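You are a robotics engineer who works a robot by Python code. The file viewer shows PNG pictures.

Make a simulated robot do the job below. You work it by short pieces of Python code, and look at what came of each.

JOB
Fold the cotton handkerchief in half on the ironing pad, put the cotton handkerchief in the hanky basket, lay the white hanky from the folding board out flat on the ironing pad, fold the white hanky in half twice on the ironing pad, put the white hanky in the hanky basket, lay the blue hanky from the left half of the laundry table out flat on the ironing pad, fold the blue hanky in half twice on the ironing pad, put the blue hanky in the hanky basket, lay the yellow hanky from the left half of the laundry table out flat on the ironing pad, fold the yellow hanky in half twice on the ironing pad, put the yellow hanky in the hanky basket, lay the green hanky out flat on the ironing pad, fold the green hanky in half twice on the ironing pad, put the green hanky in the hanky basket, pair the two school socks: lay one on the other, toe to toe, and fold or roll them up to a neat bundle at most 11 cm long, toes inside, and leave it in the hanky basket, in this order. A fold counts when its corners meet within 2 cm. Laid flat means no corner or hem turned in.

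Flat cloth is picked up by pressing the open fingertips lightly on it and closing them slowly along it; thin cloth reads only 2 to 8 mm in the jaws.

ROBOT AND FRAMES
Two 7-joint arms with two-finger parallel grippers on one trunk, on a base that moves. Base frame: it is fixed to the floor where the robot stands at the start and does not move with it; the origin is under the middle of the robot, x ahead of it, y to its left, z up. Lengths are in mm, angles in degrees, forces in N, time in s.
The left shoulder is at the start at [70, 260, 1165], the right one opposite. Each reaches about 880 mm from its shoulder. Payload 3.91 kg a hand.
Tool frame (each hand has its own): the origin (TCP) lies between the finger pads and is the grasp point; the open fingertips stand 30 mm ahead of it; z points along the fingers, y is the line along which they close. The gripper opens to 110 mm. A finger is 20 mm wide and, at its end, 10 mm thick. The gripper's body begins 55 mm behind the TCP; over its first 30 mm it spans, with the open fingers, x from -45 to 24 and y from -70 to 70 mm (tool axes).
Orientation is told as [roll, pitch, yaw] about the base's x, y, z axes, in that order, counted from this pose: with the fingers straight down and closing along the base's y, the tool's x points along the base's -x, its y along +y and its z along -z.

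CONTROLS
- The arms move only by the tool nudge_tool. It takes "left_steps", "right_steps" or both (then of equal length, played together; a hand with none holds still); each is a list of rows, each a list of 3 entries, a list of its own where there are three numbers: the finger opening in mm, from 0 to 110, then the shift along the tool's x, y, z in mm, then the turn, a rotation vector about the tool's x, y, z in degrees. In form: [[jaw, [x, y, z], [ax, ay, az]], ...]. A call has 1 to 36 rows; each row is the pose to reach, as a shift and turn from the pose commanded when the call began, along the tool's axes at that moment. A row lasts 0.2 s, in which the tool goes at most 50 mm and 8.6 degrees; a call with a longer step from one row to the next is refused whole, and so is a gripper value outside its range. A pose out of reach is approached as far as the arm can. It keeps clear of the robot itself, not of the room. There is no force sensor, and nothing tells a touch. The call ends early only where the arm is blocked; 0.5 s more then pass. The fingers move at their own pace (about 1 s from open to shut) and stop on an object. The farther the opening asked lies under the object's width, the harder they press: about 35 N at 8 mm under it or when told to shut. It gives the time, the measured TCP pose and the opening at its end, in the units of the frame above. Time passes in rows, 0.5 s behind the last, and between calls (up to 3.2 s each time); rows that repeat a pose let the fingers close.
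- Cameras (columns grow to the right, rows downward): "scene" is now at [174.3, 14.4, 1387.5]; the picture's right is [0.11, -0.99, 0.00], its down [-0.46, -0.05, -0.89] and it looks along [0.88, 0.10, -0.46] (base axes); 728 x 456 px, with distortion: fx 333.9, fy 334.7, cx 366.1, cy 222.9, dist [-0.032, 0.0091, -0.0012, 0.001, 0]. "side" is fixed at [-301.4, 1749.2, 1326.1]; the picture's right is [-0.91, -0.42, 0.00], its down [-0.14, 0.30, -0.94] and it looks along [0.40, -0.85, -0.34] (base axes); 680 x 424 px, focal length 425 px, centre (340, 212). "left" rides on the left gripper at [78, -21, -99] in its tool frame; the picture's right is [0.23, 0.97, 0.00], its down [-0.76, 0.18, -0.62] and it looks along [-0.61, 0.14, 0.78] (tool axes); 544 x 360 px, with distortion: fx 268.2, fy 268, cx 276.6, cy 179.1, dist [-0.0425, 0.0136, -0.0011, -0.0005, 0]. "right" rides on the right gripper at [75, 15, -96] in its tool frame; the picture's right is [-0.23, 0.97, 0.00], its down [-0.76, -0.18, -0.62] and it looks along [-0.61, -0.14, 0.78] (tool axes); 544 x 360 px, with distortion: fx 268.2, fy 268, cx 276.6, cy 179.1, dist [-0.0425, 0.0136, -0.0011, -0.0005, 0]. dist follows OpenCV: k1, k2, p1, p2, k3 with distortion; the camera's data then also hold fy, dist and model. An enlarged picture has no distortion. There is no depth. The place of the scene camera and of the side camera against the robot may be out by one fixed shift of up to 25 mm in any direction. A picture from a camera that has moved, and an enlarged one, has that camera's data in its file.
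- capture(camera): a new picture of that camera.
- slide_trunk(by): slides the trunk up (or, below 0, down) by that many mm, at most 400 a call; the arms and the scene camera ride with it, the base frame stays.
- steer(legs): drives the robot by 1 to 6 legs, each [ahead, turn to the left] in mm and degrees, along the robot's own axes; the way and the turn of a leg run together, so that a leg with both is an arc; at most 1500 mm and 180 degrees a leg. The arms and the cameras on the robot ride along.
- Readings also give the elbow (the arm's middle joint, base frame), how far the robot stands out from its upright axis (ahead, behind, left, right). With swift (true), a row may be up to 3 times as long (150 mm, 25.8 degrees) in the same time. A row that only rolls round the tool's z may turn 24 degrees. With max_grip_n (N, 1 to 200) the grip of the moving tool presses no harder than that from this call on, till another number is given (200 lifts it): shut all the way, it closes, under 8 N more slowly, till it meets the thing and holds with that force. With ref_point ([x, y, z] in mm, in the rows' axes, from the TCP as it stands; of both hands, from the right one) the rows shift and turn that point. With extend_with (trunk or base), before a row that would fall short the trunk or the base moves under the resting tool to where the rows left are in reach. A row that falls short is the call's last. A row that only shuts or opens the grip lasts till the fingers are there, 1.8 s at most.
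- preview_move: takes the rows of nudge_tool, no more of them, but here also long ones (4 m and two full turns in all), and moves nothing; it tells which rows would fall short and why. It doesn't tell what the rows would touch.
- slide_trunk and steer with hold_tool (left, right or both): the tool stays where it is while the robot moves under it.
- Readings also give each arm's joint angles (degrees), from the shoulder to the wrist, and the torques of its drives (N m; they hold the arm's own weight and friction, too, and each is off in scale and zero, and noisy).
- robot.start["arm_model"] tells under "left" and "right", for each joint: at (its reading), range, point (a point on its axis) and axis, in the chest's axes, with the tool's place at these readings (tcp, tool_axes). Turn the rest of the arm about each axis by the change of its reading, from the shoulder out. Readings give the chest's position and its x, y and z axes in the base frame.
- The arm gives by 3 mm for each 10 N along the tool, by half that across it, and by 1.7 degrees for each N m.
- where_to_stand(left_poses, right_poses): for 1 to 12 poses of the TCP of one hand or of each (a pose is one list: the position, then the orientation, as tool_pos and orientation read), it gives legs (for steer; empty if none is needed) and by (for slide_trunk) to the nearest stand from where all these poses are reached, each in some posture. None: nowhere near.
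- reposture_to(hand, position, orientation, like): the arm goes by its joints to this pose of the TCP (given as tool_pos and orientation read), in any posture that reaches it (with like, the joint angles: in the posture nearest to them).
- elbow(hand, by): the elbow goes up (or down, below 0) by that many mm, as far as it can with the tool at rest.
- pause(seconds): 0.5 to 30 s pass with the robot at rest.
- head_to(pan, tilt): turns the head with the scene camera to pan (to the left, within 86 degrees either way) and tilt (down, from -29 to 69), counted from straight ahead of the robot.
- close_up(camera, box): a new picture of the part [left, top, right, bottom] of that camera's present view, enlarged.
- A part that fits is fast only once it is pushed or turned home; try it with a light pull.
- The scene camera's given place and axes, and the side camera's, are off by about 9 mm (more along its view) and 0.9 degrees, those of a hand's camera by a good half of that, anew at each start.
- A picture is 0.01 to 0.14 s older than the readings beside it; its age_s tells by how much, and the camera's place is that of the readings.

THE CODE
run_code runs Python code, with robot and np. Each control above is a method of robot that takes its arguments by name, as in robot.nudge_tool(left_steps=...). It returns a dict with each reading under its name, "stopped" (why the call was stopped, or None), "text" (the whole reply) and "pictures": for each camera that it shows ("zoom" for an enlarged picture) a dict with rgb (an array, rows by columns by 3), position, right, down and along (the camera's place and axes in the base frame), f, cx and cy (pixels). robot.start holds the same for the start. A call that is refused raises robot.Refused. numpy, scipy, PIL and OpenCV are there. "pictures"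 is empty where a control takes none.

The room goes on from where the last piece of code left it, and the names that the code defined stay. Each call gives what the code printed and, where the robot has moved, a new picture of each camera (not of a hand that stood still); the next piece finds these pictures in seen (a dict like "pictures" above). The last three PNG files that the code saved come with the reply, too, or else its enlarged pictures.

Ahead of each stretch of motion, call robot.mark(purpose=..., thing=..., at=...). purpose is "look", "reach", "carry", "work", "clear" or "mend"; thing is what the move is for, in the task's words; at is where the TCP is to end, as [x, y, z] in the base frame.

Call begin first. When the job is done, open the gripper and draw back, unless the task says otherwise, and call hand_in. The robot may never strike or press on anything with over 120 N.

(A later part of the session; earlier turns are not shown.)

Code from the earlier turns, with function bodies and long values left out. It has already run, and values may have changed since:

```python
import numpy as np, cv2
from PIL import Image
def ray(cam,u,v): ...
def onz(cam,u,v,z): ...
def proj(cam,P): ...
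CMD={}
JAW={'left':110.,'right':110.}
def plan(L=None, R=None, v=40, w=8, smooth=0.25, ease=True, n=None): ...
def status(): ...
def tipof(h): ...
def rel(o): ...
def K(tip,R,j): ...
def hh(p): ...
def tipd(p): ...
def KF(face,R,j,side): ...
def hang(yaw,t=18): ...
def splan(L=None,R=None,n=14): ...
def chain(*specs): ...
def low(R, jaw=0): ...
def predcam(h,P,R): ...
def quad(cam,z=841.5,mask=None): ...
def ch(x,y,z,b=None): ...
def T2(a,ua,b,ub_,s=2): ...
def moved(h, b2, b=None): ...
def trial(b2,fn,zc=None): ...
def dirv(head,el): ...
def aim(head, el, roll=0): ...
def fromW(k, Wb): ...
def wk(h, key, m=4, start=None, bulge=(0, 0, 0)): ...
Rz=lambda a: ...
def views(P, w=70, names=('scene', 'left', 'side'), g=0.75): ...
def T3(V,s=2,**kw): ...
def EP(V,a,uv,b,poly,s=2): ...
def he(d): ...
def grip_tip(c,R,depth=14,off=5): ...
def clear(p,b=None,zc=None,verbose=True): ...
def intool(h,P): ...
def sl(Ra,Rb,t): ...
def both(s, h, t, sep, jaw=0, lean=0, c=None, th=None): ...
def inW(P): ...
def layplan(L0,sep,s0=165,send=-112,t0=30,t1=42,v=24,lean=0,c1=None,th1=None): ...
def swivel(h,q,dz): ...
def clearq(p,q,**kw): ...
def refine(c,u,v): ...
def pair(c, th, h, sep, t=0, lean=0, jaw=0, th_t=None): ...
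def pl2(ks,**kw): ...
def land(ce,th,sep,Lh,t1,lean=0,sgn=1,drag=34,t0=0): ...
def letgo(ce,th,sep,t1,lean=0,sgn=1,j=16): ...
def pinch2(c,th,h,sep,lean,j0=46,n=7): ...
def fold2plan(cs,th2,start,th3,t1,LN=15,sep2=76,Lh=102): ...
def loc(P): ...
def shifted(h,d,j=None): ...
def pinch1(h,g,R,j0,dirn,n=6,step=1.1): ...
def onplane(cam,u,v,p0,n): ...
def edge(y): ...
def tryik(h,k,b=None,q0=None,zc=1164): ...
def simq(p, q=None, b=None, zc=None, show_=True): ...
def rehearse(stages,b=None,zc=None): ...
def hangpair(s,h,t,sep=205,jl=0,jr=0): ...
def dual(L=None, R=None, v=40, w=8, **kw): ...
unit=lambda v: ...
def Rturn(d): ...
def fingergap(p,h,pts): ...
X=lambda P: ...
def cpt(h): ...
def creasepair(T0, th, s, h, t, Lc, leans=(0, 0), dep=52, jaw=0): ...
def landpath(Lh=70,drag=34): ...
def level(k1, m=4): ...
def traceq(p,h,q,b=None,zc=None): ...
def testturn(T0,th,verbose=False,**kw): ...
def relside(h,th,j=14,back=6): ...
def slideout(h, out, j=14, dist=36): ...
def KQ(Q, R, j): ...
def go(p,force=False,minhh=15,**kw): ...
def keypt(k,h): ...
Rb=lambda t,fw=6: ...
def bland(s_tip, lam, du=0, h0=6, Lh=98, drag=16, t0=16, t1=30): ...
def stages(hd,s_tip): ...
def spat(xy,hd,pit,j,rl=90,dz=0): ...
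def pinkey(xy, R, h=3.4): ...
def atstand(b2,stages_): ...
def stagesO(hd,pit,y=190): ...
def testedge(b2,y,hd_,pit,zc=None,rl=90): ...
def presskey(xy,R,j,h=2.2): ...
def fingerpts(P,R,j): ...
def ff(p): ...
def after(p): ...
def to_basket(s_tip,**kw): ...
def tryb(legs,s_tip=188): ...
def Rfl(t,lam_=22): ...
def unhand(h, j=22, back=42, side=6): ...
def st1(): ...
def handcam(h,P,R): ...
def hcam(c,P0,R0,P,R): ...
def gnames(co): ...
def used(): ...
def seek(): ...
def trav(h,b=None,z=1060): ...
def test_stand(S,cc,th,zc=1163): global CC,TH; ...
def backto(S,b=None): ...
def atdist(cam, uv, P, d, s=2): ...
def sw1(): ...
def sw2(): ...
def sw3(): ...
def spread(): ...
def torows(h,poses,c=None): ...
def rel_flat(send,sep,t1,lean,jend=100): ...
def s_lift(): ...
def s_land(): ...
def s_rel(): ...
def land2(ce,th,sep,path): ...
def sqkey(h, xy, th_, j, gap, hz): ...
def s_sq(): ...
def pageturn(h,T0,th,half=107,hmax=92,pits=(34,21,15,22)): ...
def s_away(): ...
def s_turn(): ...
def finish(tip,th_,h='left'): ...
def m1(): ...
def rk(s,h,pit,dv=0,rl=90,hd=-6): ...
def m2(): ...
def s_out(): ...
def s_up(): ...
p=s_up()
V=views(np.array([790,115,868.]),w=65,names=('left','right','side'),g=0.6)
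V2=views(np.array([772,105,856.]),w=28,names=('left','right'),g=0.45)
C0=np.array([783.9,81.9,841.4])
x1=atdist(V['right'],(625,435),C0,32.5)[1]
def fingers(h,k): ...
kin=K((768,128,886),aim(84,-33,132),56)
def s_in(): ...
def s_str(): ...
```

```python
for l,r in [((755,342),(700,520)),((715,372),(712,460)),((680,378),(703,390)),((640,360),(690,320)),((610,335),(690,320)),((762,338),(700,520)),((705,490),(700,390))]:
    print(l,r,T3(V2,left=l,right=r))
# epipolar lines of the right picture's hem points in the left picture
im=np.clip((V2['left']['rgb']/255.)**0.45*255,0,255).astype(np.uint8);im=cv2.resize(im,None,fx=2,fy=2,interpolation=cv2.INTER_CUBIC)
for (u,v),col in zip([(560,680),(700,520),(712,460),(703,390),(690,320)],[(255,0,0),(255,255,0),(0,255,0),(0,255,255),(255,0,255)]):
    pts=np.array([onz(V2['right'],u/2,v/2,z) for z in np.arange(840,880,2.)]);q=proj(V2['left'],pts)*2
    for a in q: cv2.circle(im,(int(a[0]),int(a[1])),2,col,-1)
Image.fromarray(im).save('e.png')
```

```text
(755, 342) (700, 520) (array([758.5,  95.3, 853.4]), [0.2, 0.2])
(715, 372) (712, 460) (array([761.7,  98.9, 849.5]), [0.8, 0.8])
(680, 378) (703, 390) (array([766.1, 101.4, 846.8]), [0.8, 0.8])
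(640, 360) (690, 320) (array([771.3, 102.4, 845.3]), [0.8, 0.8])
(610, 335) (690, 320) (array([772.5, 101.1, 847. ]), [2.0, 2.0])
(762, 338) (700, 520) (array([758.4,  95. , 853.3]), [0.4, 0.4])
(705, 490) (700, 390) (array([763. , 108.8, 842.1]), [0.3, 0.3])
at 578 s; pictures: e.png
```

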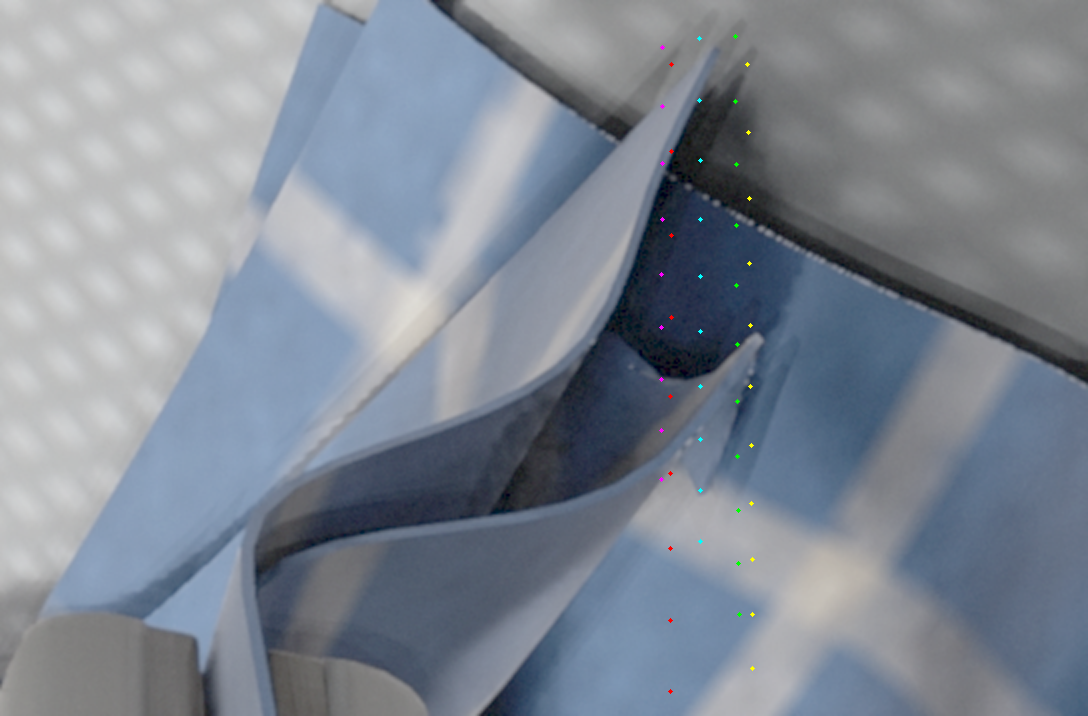

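```python
robot.mark(purpose='mend',thing='blue hanky: tucked inner corner',at=[float(x) for x in kin[0].round(0)])
go(s_in(),minhh=10)
V=views(np.array([772,110,868.]),w=55,names=('left','right','side'),g=0.55)
```

```text
right {'wall': 63, 'back': 369, 'shelf': 358, 'top': 31, 'err': 0} end q [  86.   38. -110.  106.  -13.    2.   30.] elbow [ 668. -326. 1134.]
8 rows; every row is in reach
left [716.8 128.3 922.3] [-56.2, 13.4, 90.9] gap 2.4 err [ 0.2  0.2 -0. ] 0.3 q [108, -17, -126, 119, -77, -54, -35] tq [19.48, 3.74, 5.43, -0.2] elb [602.0, 267.0, 1256.0]
right [765.4 103.2 902.5] [-48.9, -34.0, 147.7] gap 55.6 err [0.  0.2 0.2] 0.2 q [87, 38, -110, 106, -14, 2, 31] tq [20.75, -0.55, 8.13, 0.67] elb [668.0, -326.0, 1132.0]
t 579.6 chest [214.7, 77.8, 1160.9]
at 580 s; pictures: scene, right, side, v_left.png, v_right.png, v_side.png
```

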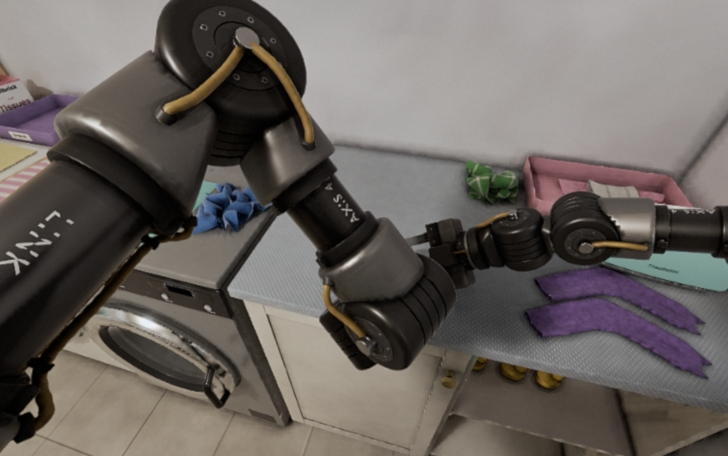

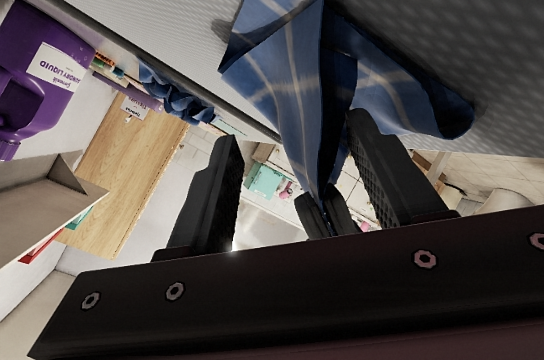

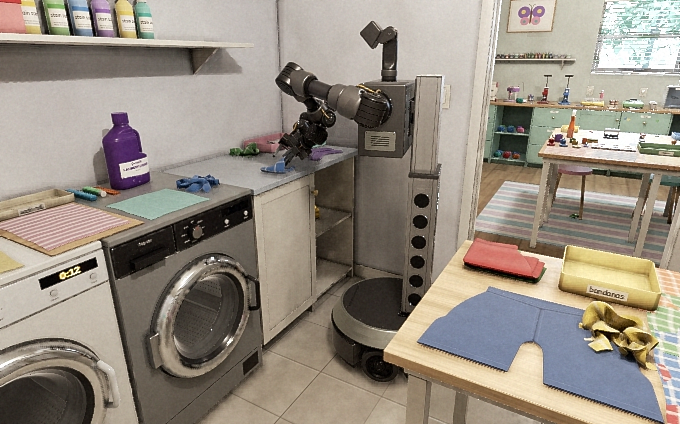

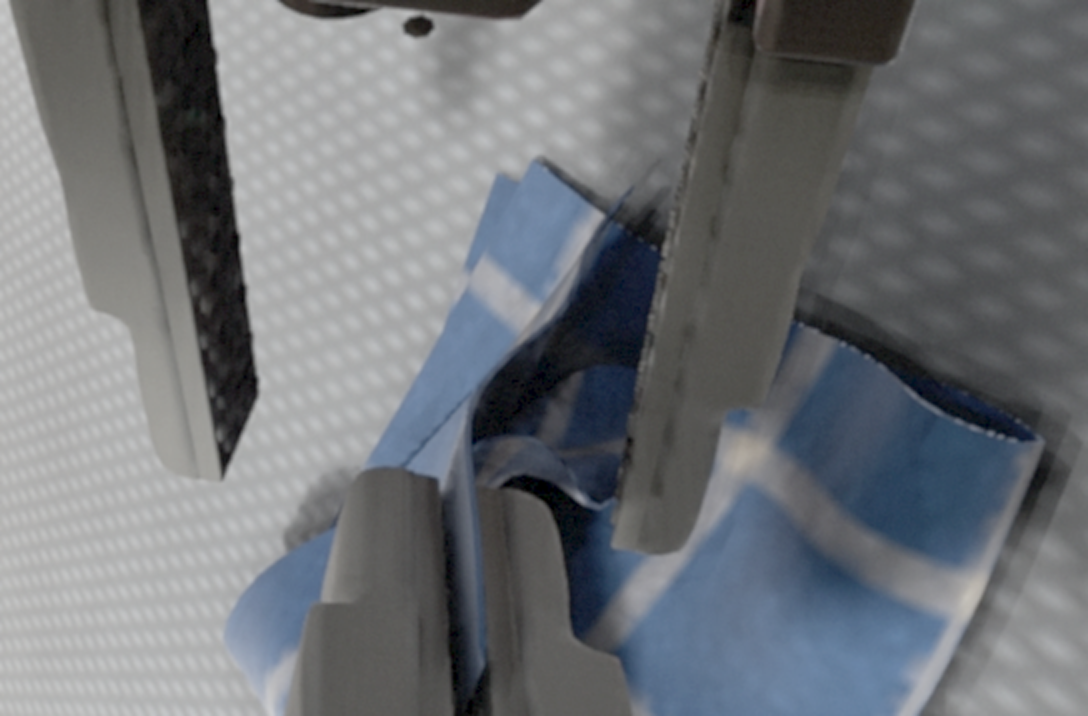

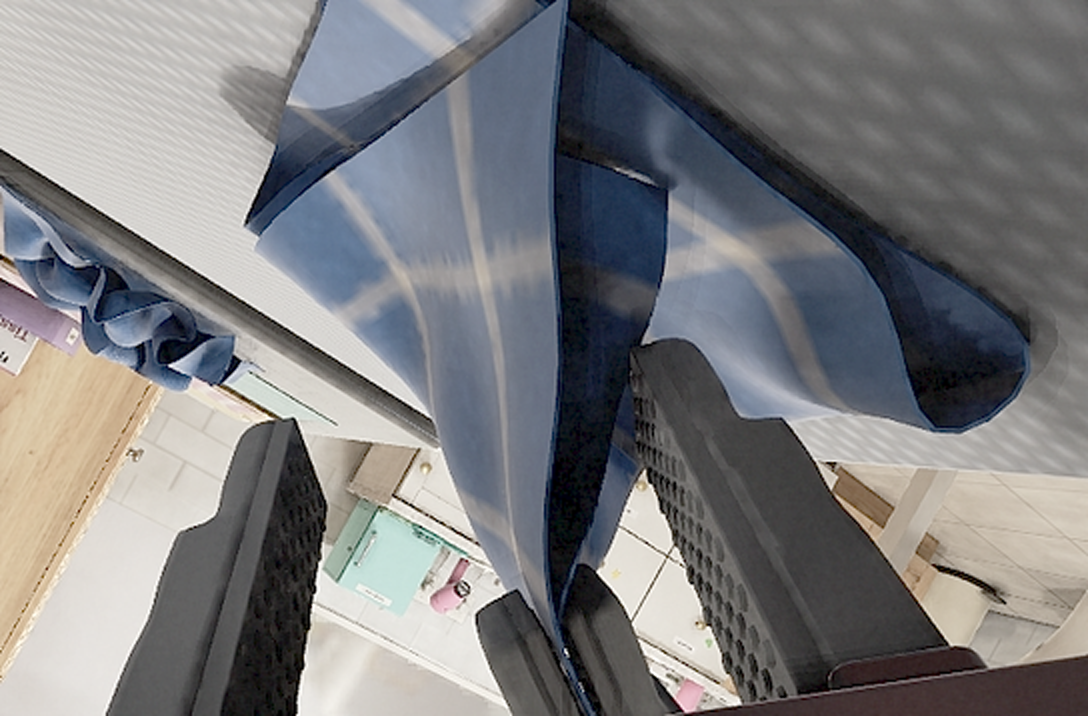

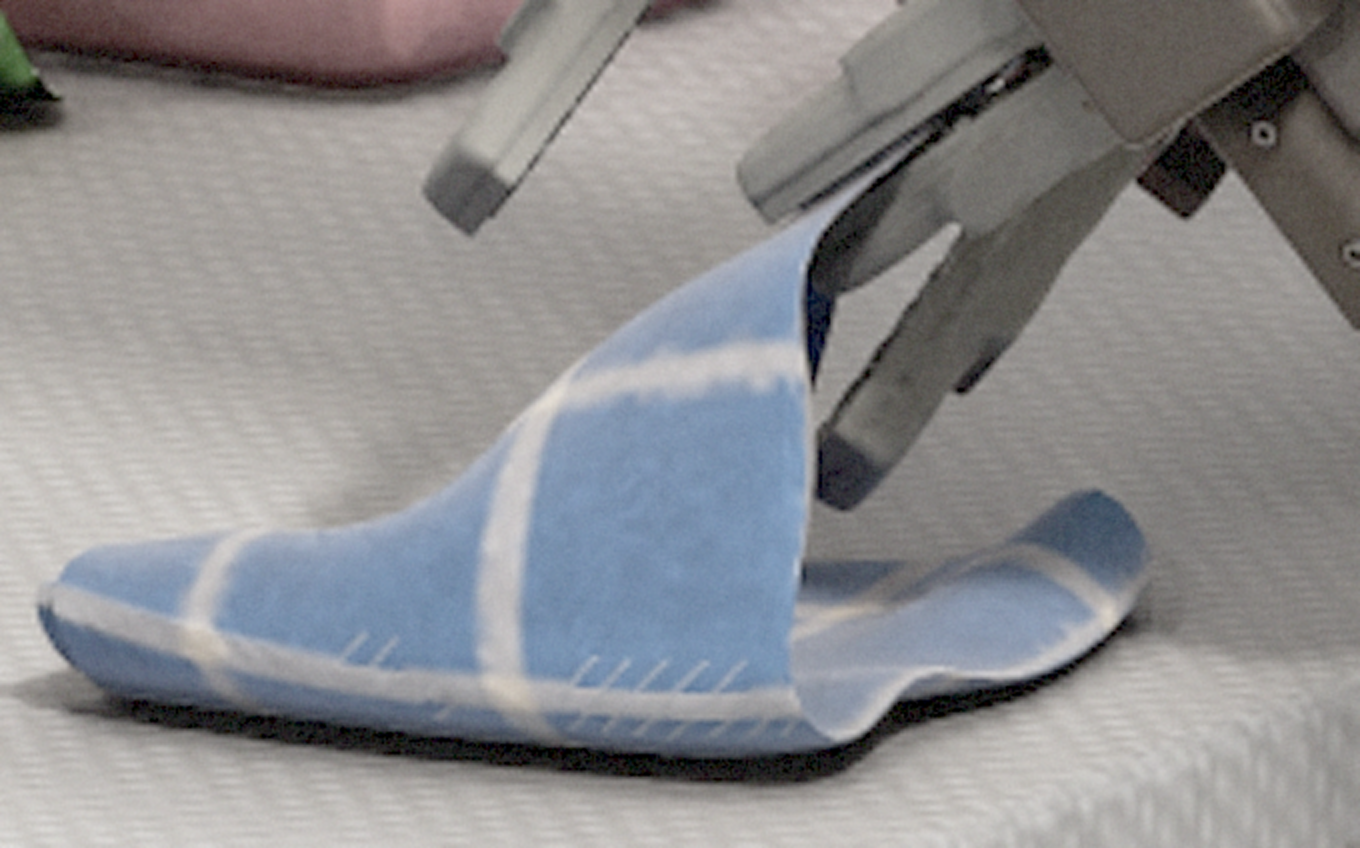

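```python
def epi(Va,Vb,pts,zs,name='e.png',g=0.5,marks=()):
    im=np.clip((Vb['rgb']/255.)**g*255,0,255).astype(np.uint8);im=cv2.resize(im,None,fx=2,fy=2,interpolation=cv2.INTER_CUBIC)
    cols=[(255,0,0),(255,255,0),(0,255,0),(0,255,255),(255,0,255),(255,128,0)]
    for (u,v),col in zip(pts,cols):
        o,d=ray(Va,u/2,v/2);q=proj(Vb,np.array([o+d*t for t in zs]))*2
        for a in q:
            if np.abs(a).max()<5000: cv2.circle(im,(int(a[0]),int(a[1])),2,col,-1)
    for m in marks:
        a=proj(Vb,m)[0]*2;cv2.drawMarker(im,(int(a[0]),int(a[1])),(255,255,255),cv2.MARKER_CROSS,14,2)
    Image.fromarray(im).save(name)
V2=views(np.array([755,115,865.]),w=30,names=('left','right'),g=0.45)
print(V2['right']['position'].round(0))
epi(V['left'],V2['right'],[(603,507),(570,480),(525,437),(615,545)],np.arange(150,230,2.),marks=[(755,114,863),(741,123,874)],g=0.45)
print('corner on z843',onz(V['right'],668/2,187/2,843).round(0),onz(V['right'],668/2,187/2,846).round(0))
```

```text
[802.  -7. 908.]
corner on z843 [765. 106. 843.] [767. 101. 846.]
at 580 s; pictures: v_left.png, v_right.png, e.png
```

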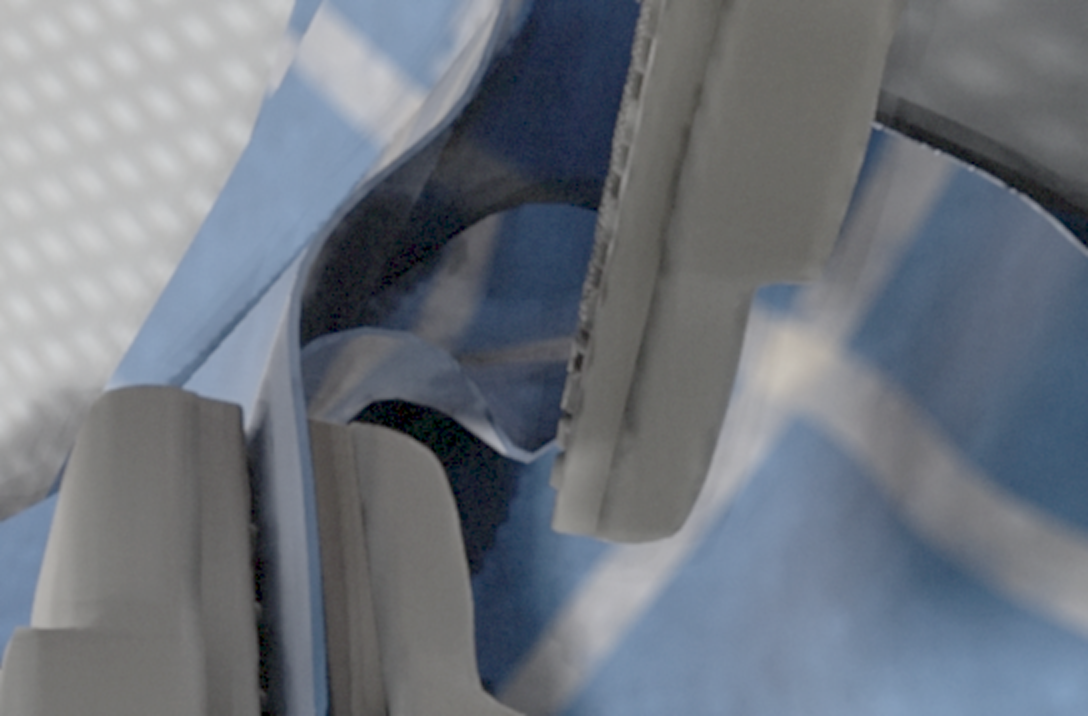

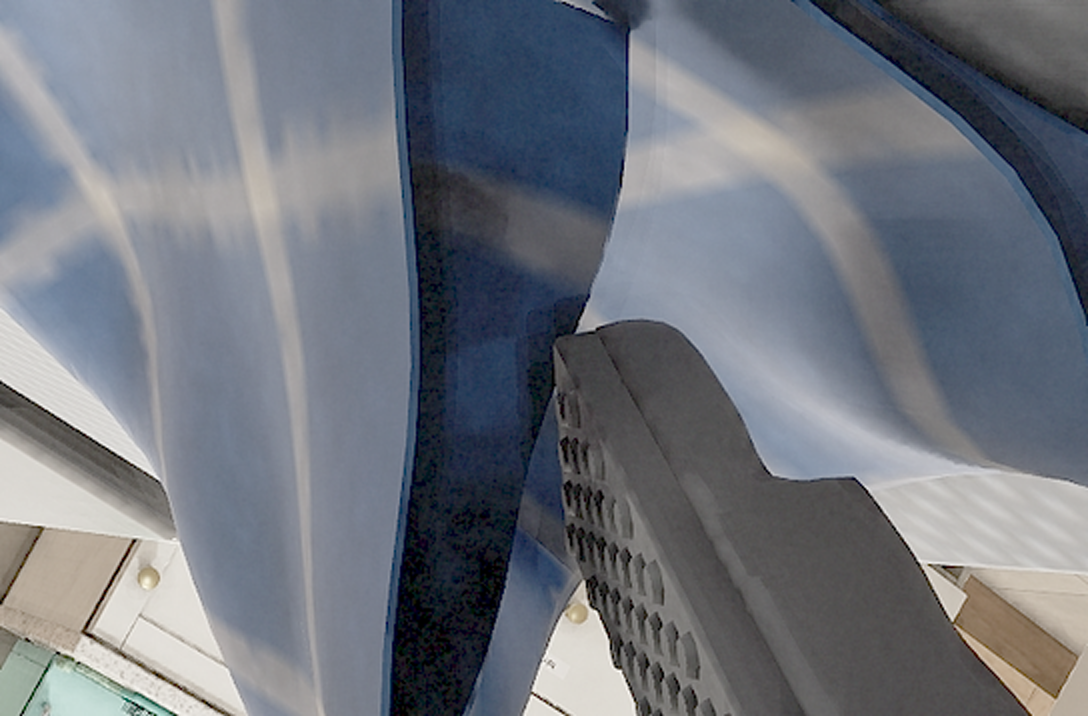

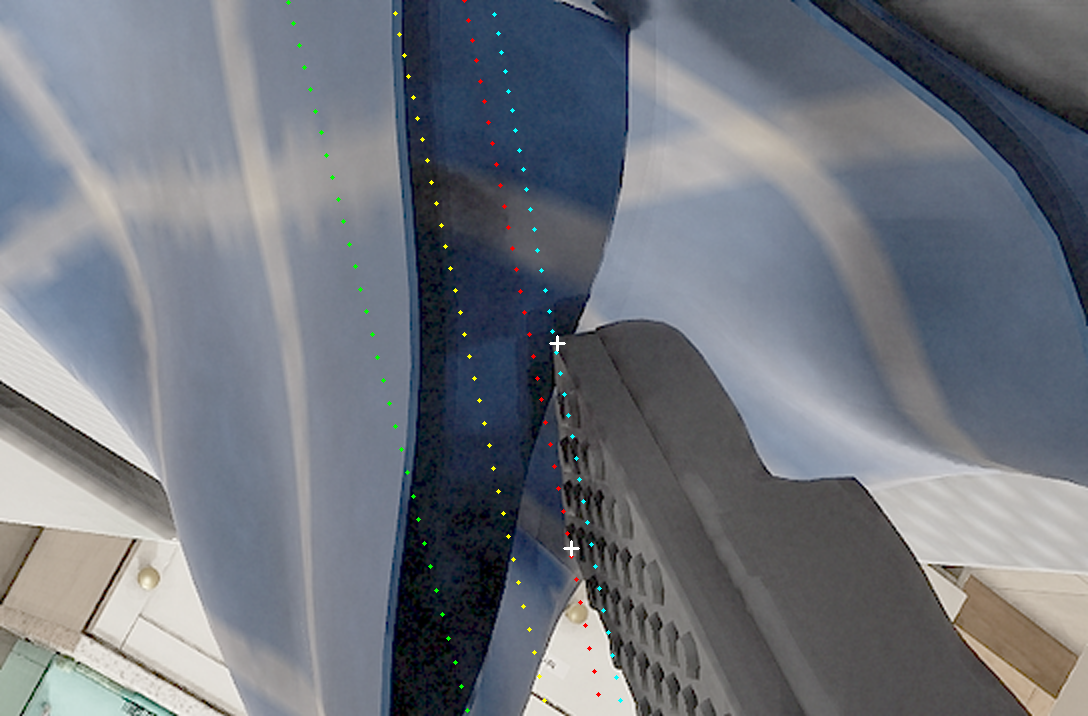

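```python
R_=kin[1];kin2=K((756,143,884),R_,56)
p=plan(R=[K((760,121,890),R_,56),K((755,124,890),R_,56),kin2],v=10,smooth=0.2)
print(hh(p),len(p['right']))
for f in fingers('right',kin2): print(f)
robot.mark(purpose='mend',thing='blue hanky: tucked inner corner',at=[float(x) for x in kin2[0].round(0)])
go(p,minhh=2)
V=views(np.array([765,112,868.]),w=50,names=('left','right'),g=0.55)
```

```text
[8, 1, 0, -3, -4] 5
[[743.0, 129.0, 861.0], [736.0, 126.0, 855.0], [729.0, 138.0, 872.0], [722.0, 135.0, 866.0]]
[[783.0, 148.0, 896.0], [790.0, 151.0, 902.0], [769.0, 157.0, 907.0], [776.0, 160.0, 913.0]]
Traceback (most recent call last):
  File "code379", line 6, in <module>
    go(p,minhh=2)
    ~~^^^^^^^^^^^
  File "code243", line 8, in go
    if m<minhh: raise RuntimeError(f'hands only {m} apart')
                ^^^^^^^^^^^^^^^^^^^^^^^^^^^^^^^^^^^^^^^^^^^
RuntimeError: hands only -4 apart
at 580 s; pictures: none, as the robot has not moved
```

```python
from scipy.spatial import cKDTree
def boxpts(x,y,z,d=2.5):
    g=[np.linspace(a,b,max(2,int(abs(b-a)/d)+1)) for a,b in(x,y,z)];P=np.stack(np.meshgrid(*g,indexing='ij'),-1)
    m=np.zeros(P.shape[:3],bool);m[[0,-1]]=1;m[:,[0,-1]]=1;m[:,:,[0,-1]]=1;return P[m]
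def hbox(h,k):
    P,R,j=k;j=max(j,2);L=[]
    for s in(1,-1):
        L+=[boxpts((-10,10),(s*j/2,s*(j/2+10)),(5,30)),boxpts((-13,13),(s*j/2,s*(j/2+20)),(-55,5))]
    sy=-21 if h=='left' else 15
    L+=[boxpts((-45,24),(-70,70),(-110,-55),5),boxpts((-45,45),(-45,45),(-200,-110),6),boxpts((24,105),(sy-30,sy+30),(-130,-80),5)]
    return P+np.vstack(L)@R.T
def hb(p):
    n=len(next(iter(p.values())));out=[]
    for i in range(n):
        A,B=[hbox(h,p[h][i] if h in p else (*CMD[h],JAW[h])) for h in('left','right')]
        d,ii=cKDTree(A).query(B);out.append(round(float(d.min())))
    k=d.argmin();print('nearest at end',A[ii[k]].round(0),B[k].round(0))
    return out
print(hb(p))
print(hb({'right':[kin]}))
```

```text
nearest at end [729. 114. 904.] [724. 108. 894.]
[15, 17, 14, 13, 12]
nearest at end [736. 113. 899.] [737. 104. 889.]
[14]
at 580 s; pictures: none, as the robot has not moved
```

```python
go(p,minhh=-8)
V=views(np.array([765,112,868.]),w=50,names=('left','right'),g=0.55)
```

```text
right {'wall': 124, 'back': 408, 'shelf': 368, 'top': 29, 'err': 0} end q [  86.   36. -109.  107.  -13.   -1.   31.] elbow [ 672. -316. 1129.]
5 rows; every row is in reach
left [716.8 128.2 922.3] [-56.2, 13.4, 90.9] gap 2.4 err [ 0.2  0.1 -0. ] 0.3 q [108, -17, -127, 119, -77, -54, -35] tq [18.92, 3.99, 5.05, 0.05] elb [603.0, 266.0, 1256.0]
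right [753.2 117.9 900. ] [-49.0, -34.0, 147.8] gap 55.6 err [-0.2 -0.1 -0.3] 0.2 q [86, 36, -110, 108, -13, -1, 31] tq [20.49, -0.22, 8.08, 0.53] elb [673.0, -315.0, 1131.0]
t 581.1 chest [214.7, 77.7, 1163.2]
at 581 s; pictures: scene, right, side, v_left.png, v_right.png
```

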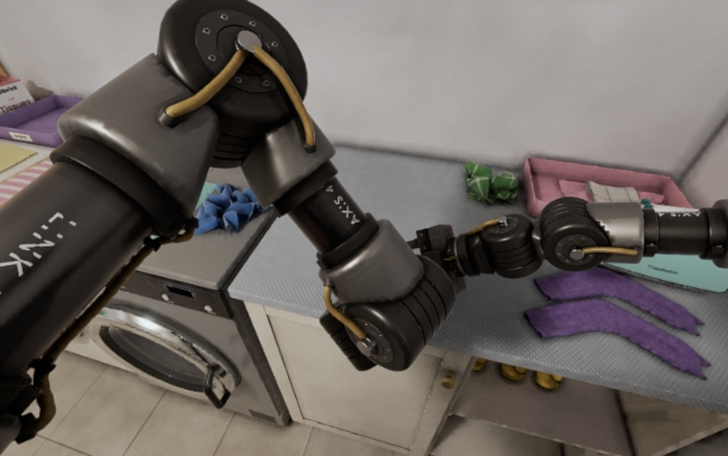

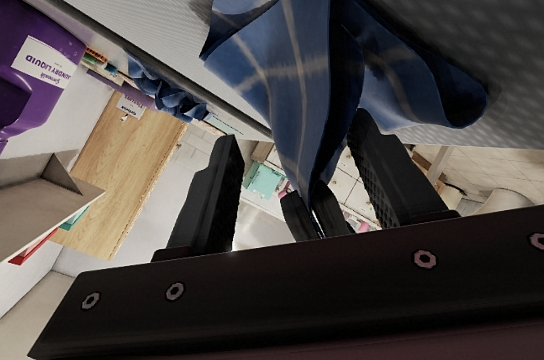

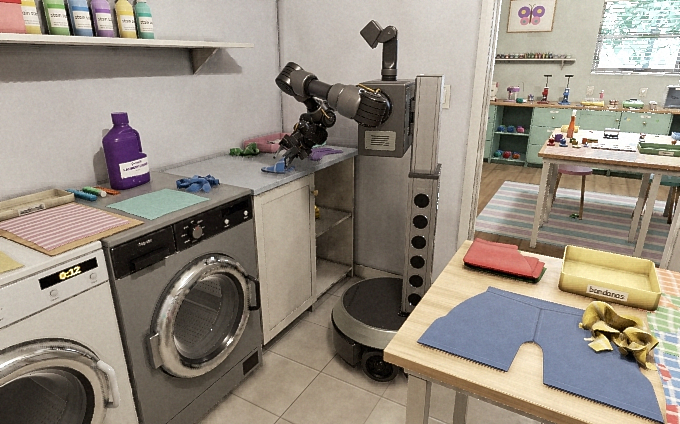

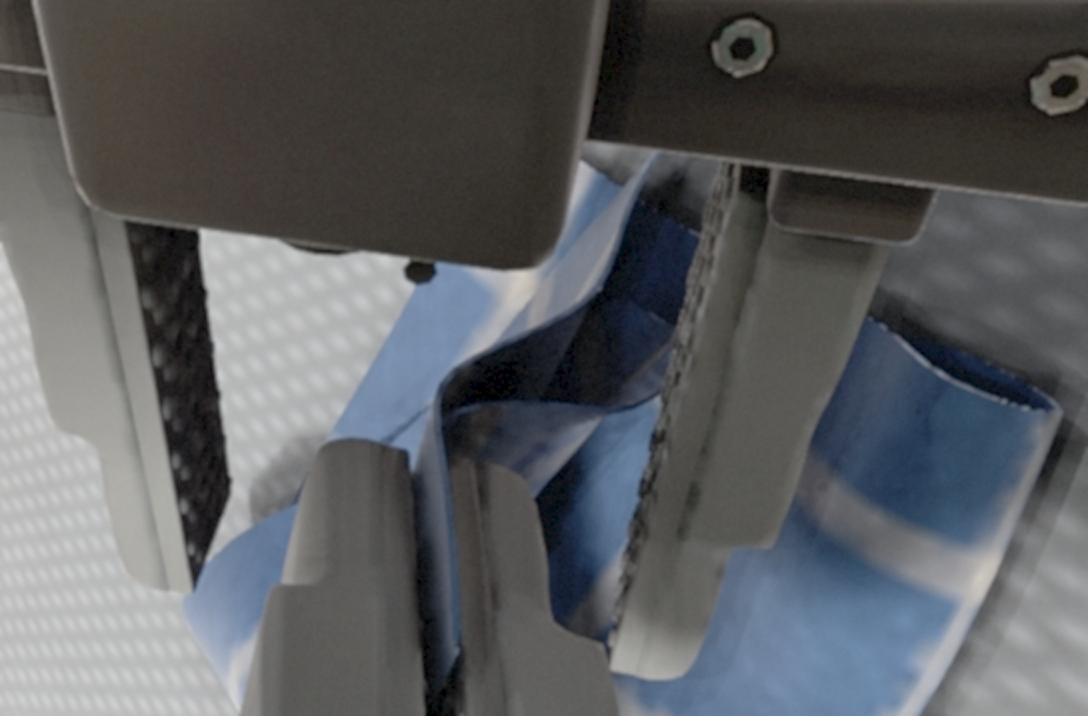

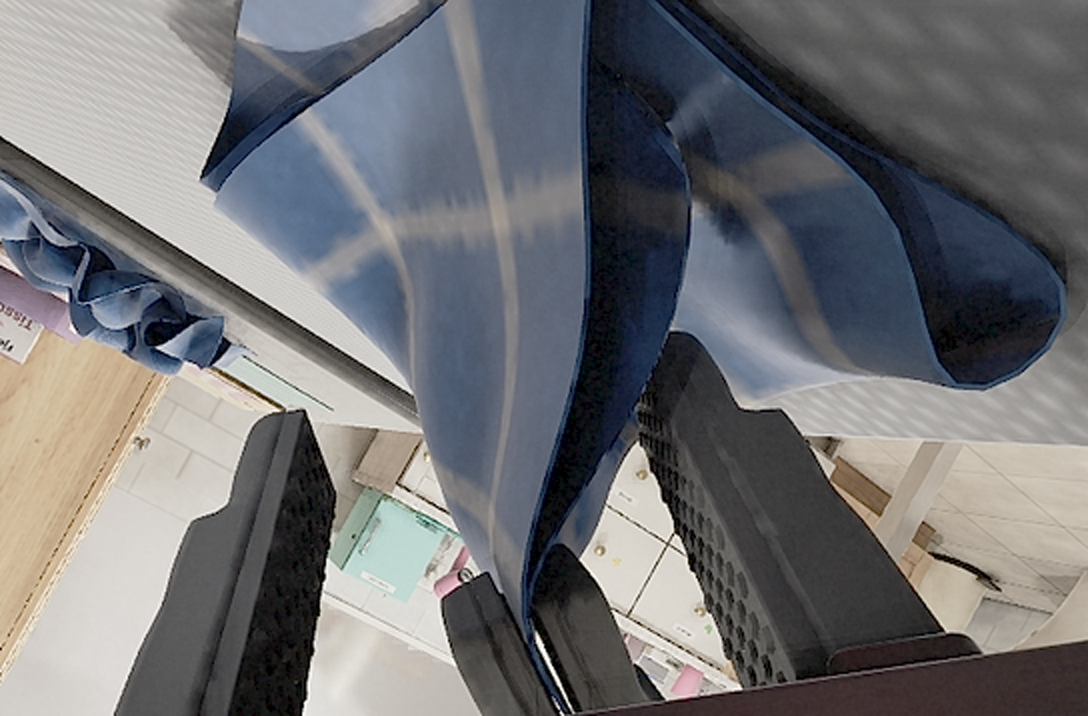

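```python
def s_str(): return plan(R=[KQ((752,135,870),aim(84,-33,130),30),KQ((768,134,872),aim(84,-33,120),10),KQ((785,132,872),aim(84,-33,110),7),KQ((802,130,870),aim(84,-33,104),7)],v=8,w=6)
p=s_str();print(hb(p),[round(k[2]) for k in p['right']])
robot.mark(purpose='mend',thing='blue hanky: stroke the inner corner out',at=[float(x) for x in p['right'][-1][0].round(0)])
go(p,minhh=-12)
V=views(np.array([800,112,878.]),w=50,names=('left','right','side'),g=0.55)
```

```text
nearest at end [748. 117. 917.] [791. 106. 910.]
[8, 7, 13, 19, 25, 31, 38, 43, 45] [46, 28, 17, 17, 17, 7, 7, 7, 7]
right {'wall': 143, 'back': 344, 'shelf': 359, 'top': 13, 'err': 0} end q [  88.   34. -115.   97.   -9.    8.    3.] elbow [ 678. -304. 1139.]
9 rows; every row is in reach
left [716.8 128.2 922.3] [-56.2, 13.4, 90.9] gap 2.4 err [ 0.2  0.1 -0. ] 0.3 q [108, -17, -127, 119, -77, -54, -35] tq [20.22, 3.56, 5.49, 0.39] elb [603.0, 266.0, 1256.0]
right [800.1 106.9 889.1] [-56.2, -11.8, 166.5] gap 10.6 err [-0.3  0.2 -0.1] 0.3 q [87, 34, -114, 97, -10, 8, 2] tq [22.43, 0.64, 7.95, -0.3] elb [677.0, -305.0, 1136.0]
t 583.4 chest [214.8, 77.7, 1163.2]
at 584 s; pictures: scene, right, side, v_left.png, v_right.png, v_side.png
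```

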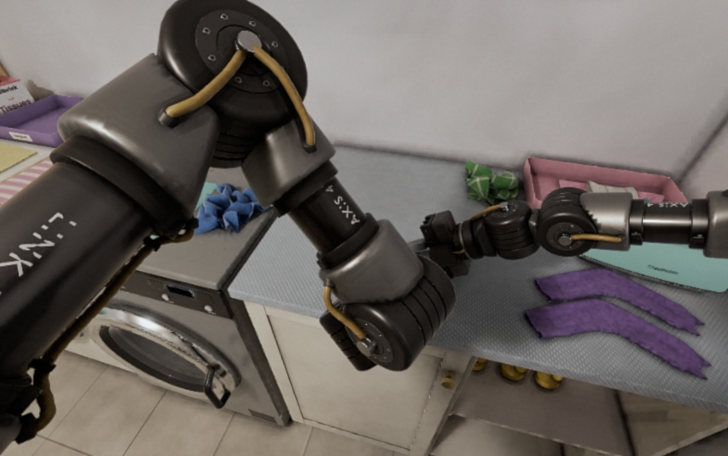

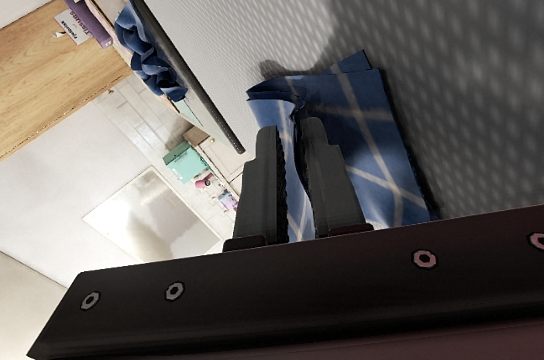

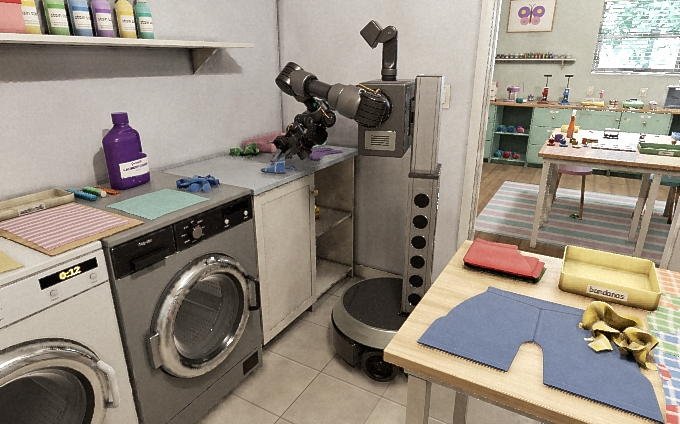

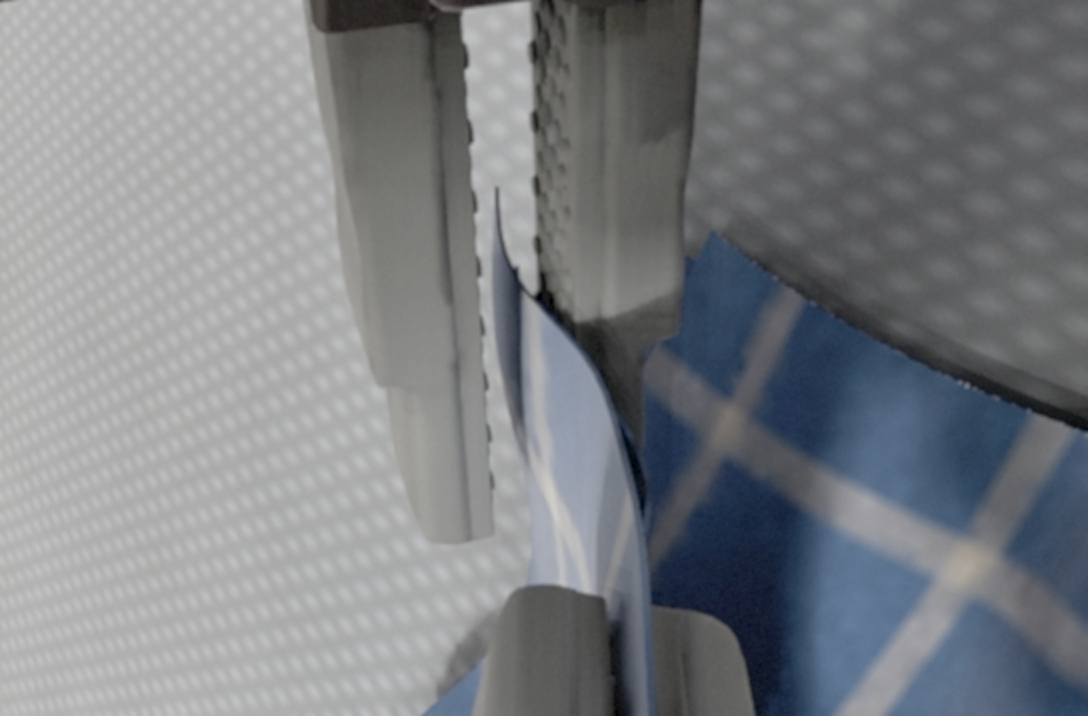

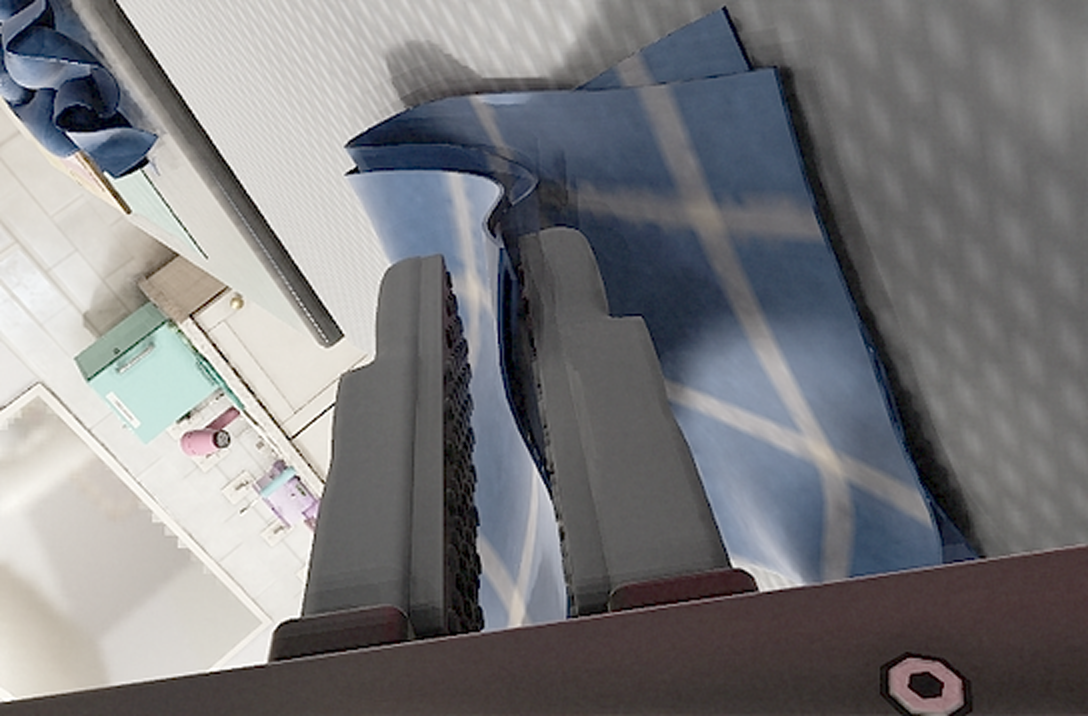

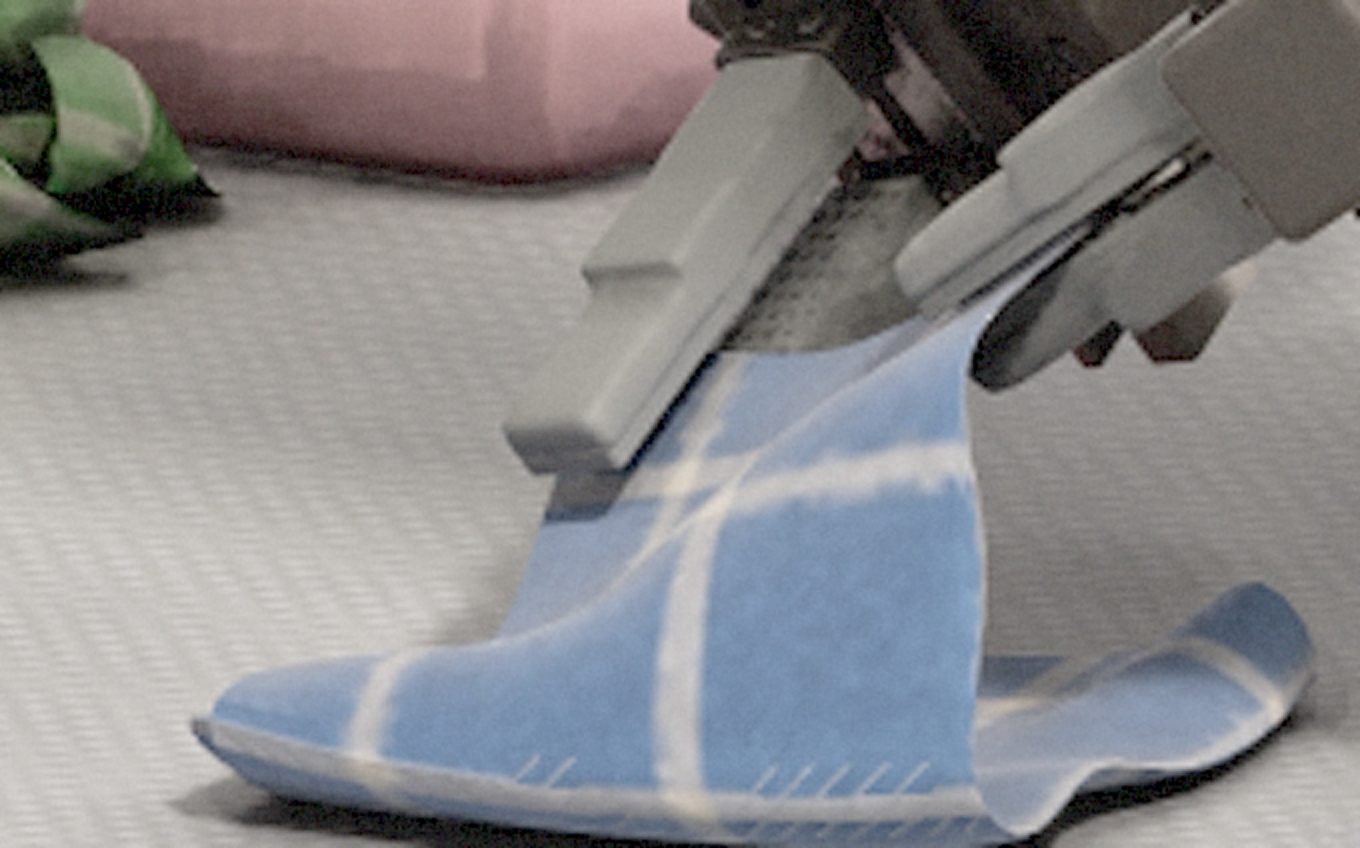

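```python
V2=views(np.array([806,108,884.]),w=22,names=('left','right'),g=0.4)
r=robot.capture(camera='right');print(r['right_finger_gap'])
```

```text
Traceback (most recent call last):
  File "code383", line 2, in <module>
    r=robot.capture(camera='right');print(r['right_finger_gap'])
                                          ~^^^^^^^^^^^^^^^^^^^^
KeyError: 'right_finger_gap'
at 584 s; pictures: v_left.png, v_right.png
```

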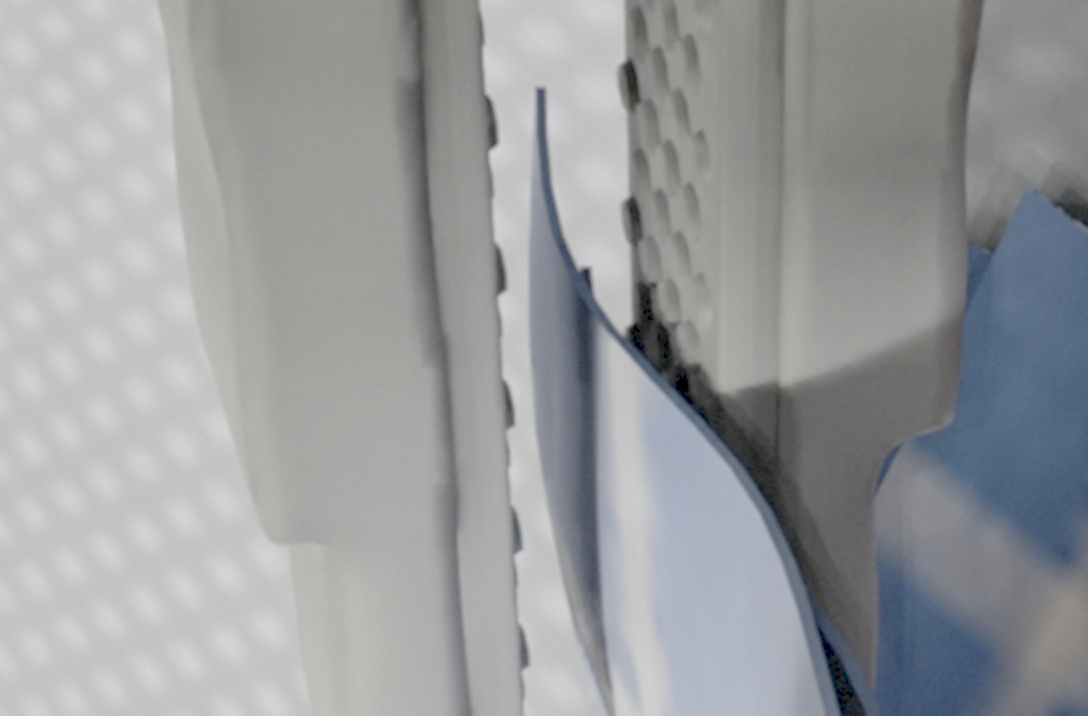

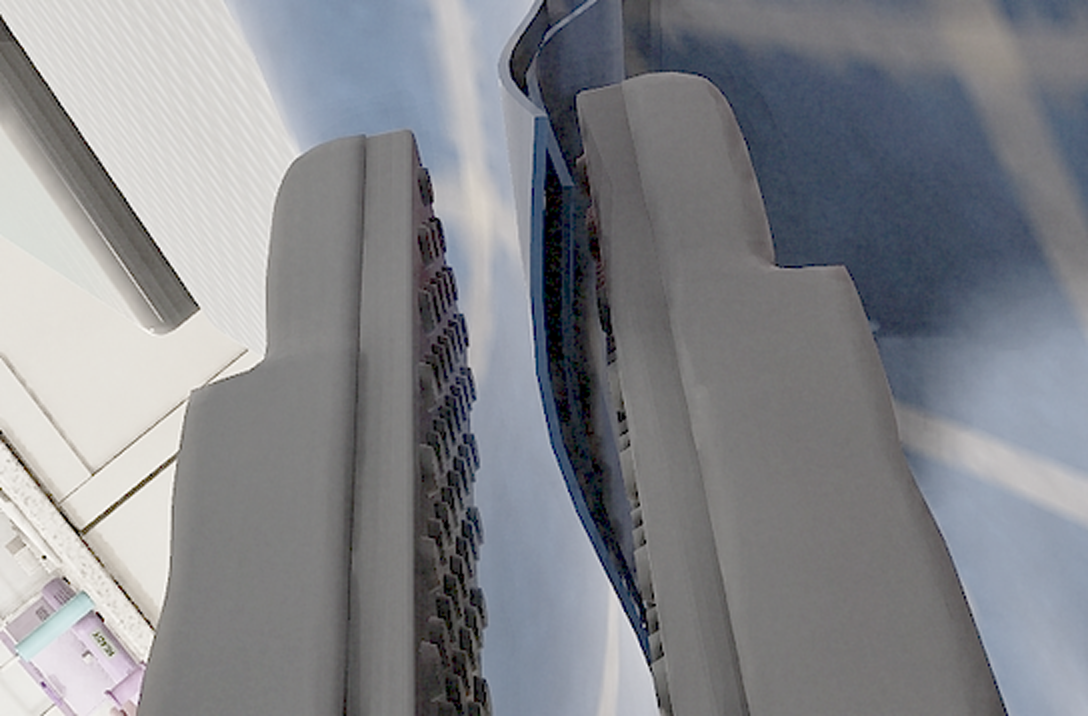

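```python
print('outer',T3(V2,left=(540,88),right=(540,120)),'inner',T3(V2,left=(586,268),right=(570,187)))
print('lower2',T3(V,left=(714,231),right=(776,68)),'lower1',onz(V['right'],724/2,8/2,840).round(1))
def s_dn(): return plan(L=[rk(0,40,37,dv=7,rl=83),rk(2,15,41,dv=2)],R=[KQ((804,123,863),aim(84,-37,98),7),KQ((806,117,856),aim(84,-40,92),7)],v=12,w=6)
def s_ex(): return plan(R=[KQ((818,103,855),aim(84,-40,92),12),KQ((834,84,855),aim(84,-40,92),12),K((835,40,880),aim(70,-46,90),20),K((815,-15,915),aim(48,-52,90),26)],v=16,w=7)
rehearse([('dn',s_dn),('ex',s_ex)]);print(hb(s_dn()))
```

```text
outer (array([822.6,  97. , 880.6]), [0.7, 0.7]) inner (array([815.1, 104.6, 877.9]), [0.6, 0.6])
lower2 (array([820.2,  92.1, 840.6]), [0.7, 0.7]) lower1 [828.5  98.3 840. ]
dn 6 rows, hh 40
left {'wall': 537, 'back': 517, 'shelf': 385, 'top': 30, 'err': 0} end q [ 104.  -16. -127.  111.  -66.  -47.  -65.] elbow [ 610.  273. 1231.]
right {'wall': 155, 'back': 333, 'shelf': 344, 'top': 14, 'err': 0} end q [  91.   32. -118.   96.  -14.    8.   -7.] elbow [ 683. -293. 1157.]
   left margin [62, 6, 20, 26, 8, 62, 107] err 0.5
   right margin [79, 55, 29, 47, 70, 107, 165] err 0.2
ex 12 rows, hh 46
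right {'wall': 93, 'back': 306, 'shelf': 318, 'top': 16, 'err': 0} end q [ 107.   44. -120.  118.  -36.  -17.   28.] elbow [ 642. -364. 1236.]
   right margin [63, 56, 27, 26, 48, 98, 144] err 0.3
nearest at end [724.  89. 964.] [760.  87. 963.]
[44, 41, 40, 39, 37, 35]
at 584 s; pictures: none, as the robot has not moved
```

```python
def s_dn(): return plan(L=[rk(2,40,37,dv=11,rl=83),rk(4,15,41,dv=8.5)],R=[KQ((806,126,863),aim(84,-37,98),7),KQ((809,122,856),aim(84,-40,92),7)],v=12,w=6)
def s_ex(): return plan(R=[KQ((821,108,855),aim(84,-40,92),12),KQ((838,88,855),aim(84,-40,92),12),K((838,45,880),aim(70,-46,90),20),K((818,-10,915),aim(48,-52,90),26)],v=16,w=7)
p=chain(s_dn,s_ex)
robot.mark(purpose='work',thing='blue hanky: second fold, corners on corners',at=[float(x) for x in p['left'][-1][0].round(0)])
go(p)
V=views(np.array([812,98,846.]),w=40,names=('left','right','side'),g=0.6)
```

```text
right {'wall': 98, 'back': 303, 'shelf': 315, 'top': 14, 'err': 0} end q [ 107.   43. -120.  117.  -36.  -16.   28.] elbow [ 645. -358. 1236.]
left {'wall': 544, 'back': 516, 'shelf': 385, 'top': 28, 'err': 0} end q [ 104.  -15. -128.  111.  -65.  -47.  -66.] elbow [ 611.  280. 1232.]
18 rows; every row is in reach
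left [724.8 120.  875.3] [-49.2, 0.0, 84.2] gap 2.4 err [ 0.  -0.2  0.6] 0.3 q [101, -13, -124, 111, -69, -49, -67] tq [21.06, 2.06, 5.56, -0.2] elb [615.0, 293.0, 1218.0]
right [805.8 -24.3 938.5] [-38.2, -0.1, 138.0] gap 26.4 err [ 0.2 -0.6 -0.1] 0.2 q [107, 43, -120, 117, -35, -16, 28] tq [19.17, -3.51, 7.35, -1.63] elb [644.0, -359.0, 1236.0]
t 587.8 chest [214.7, 77.5, 1163.3]
at 588 s; pictures: scene, right, left, side, v_left.png, v_right.png, v_side.png
```

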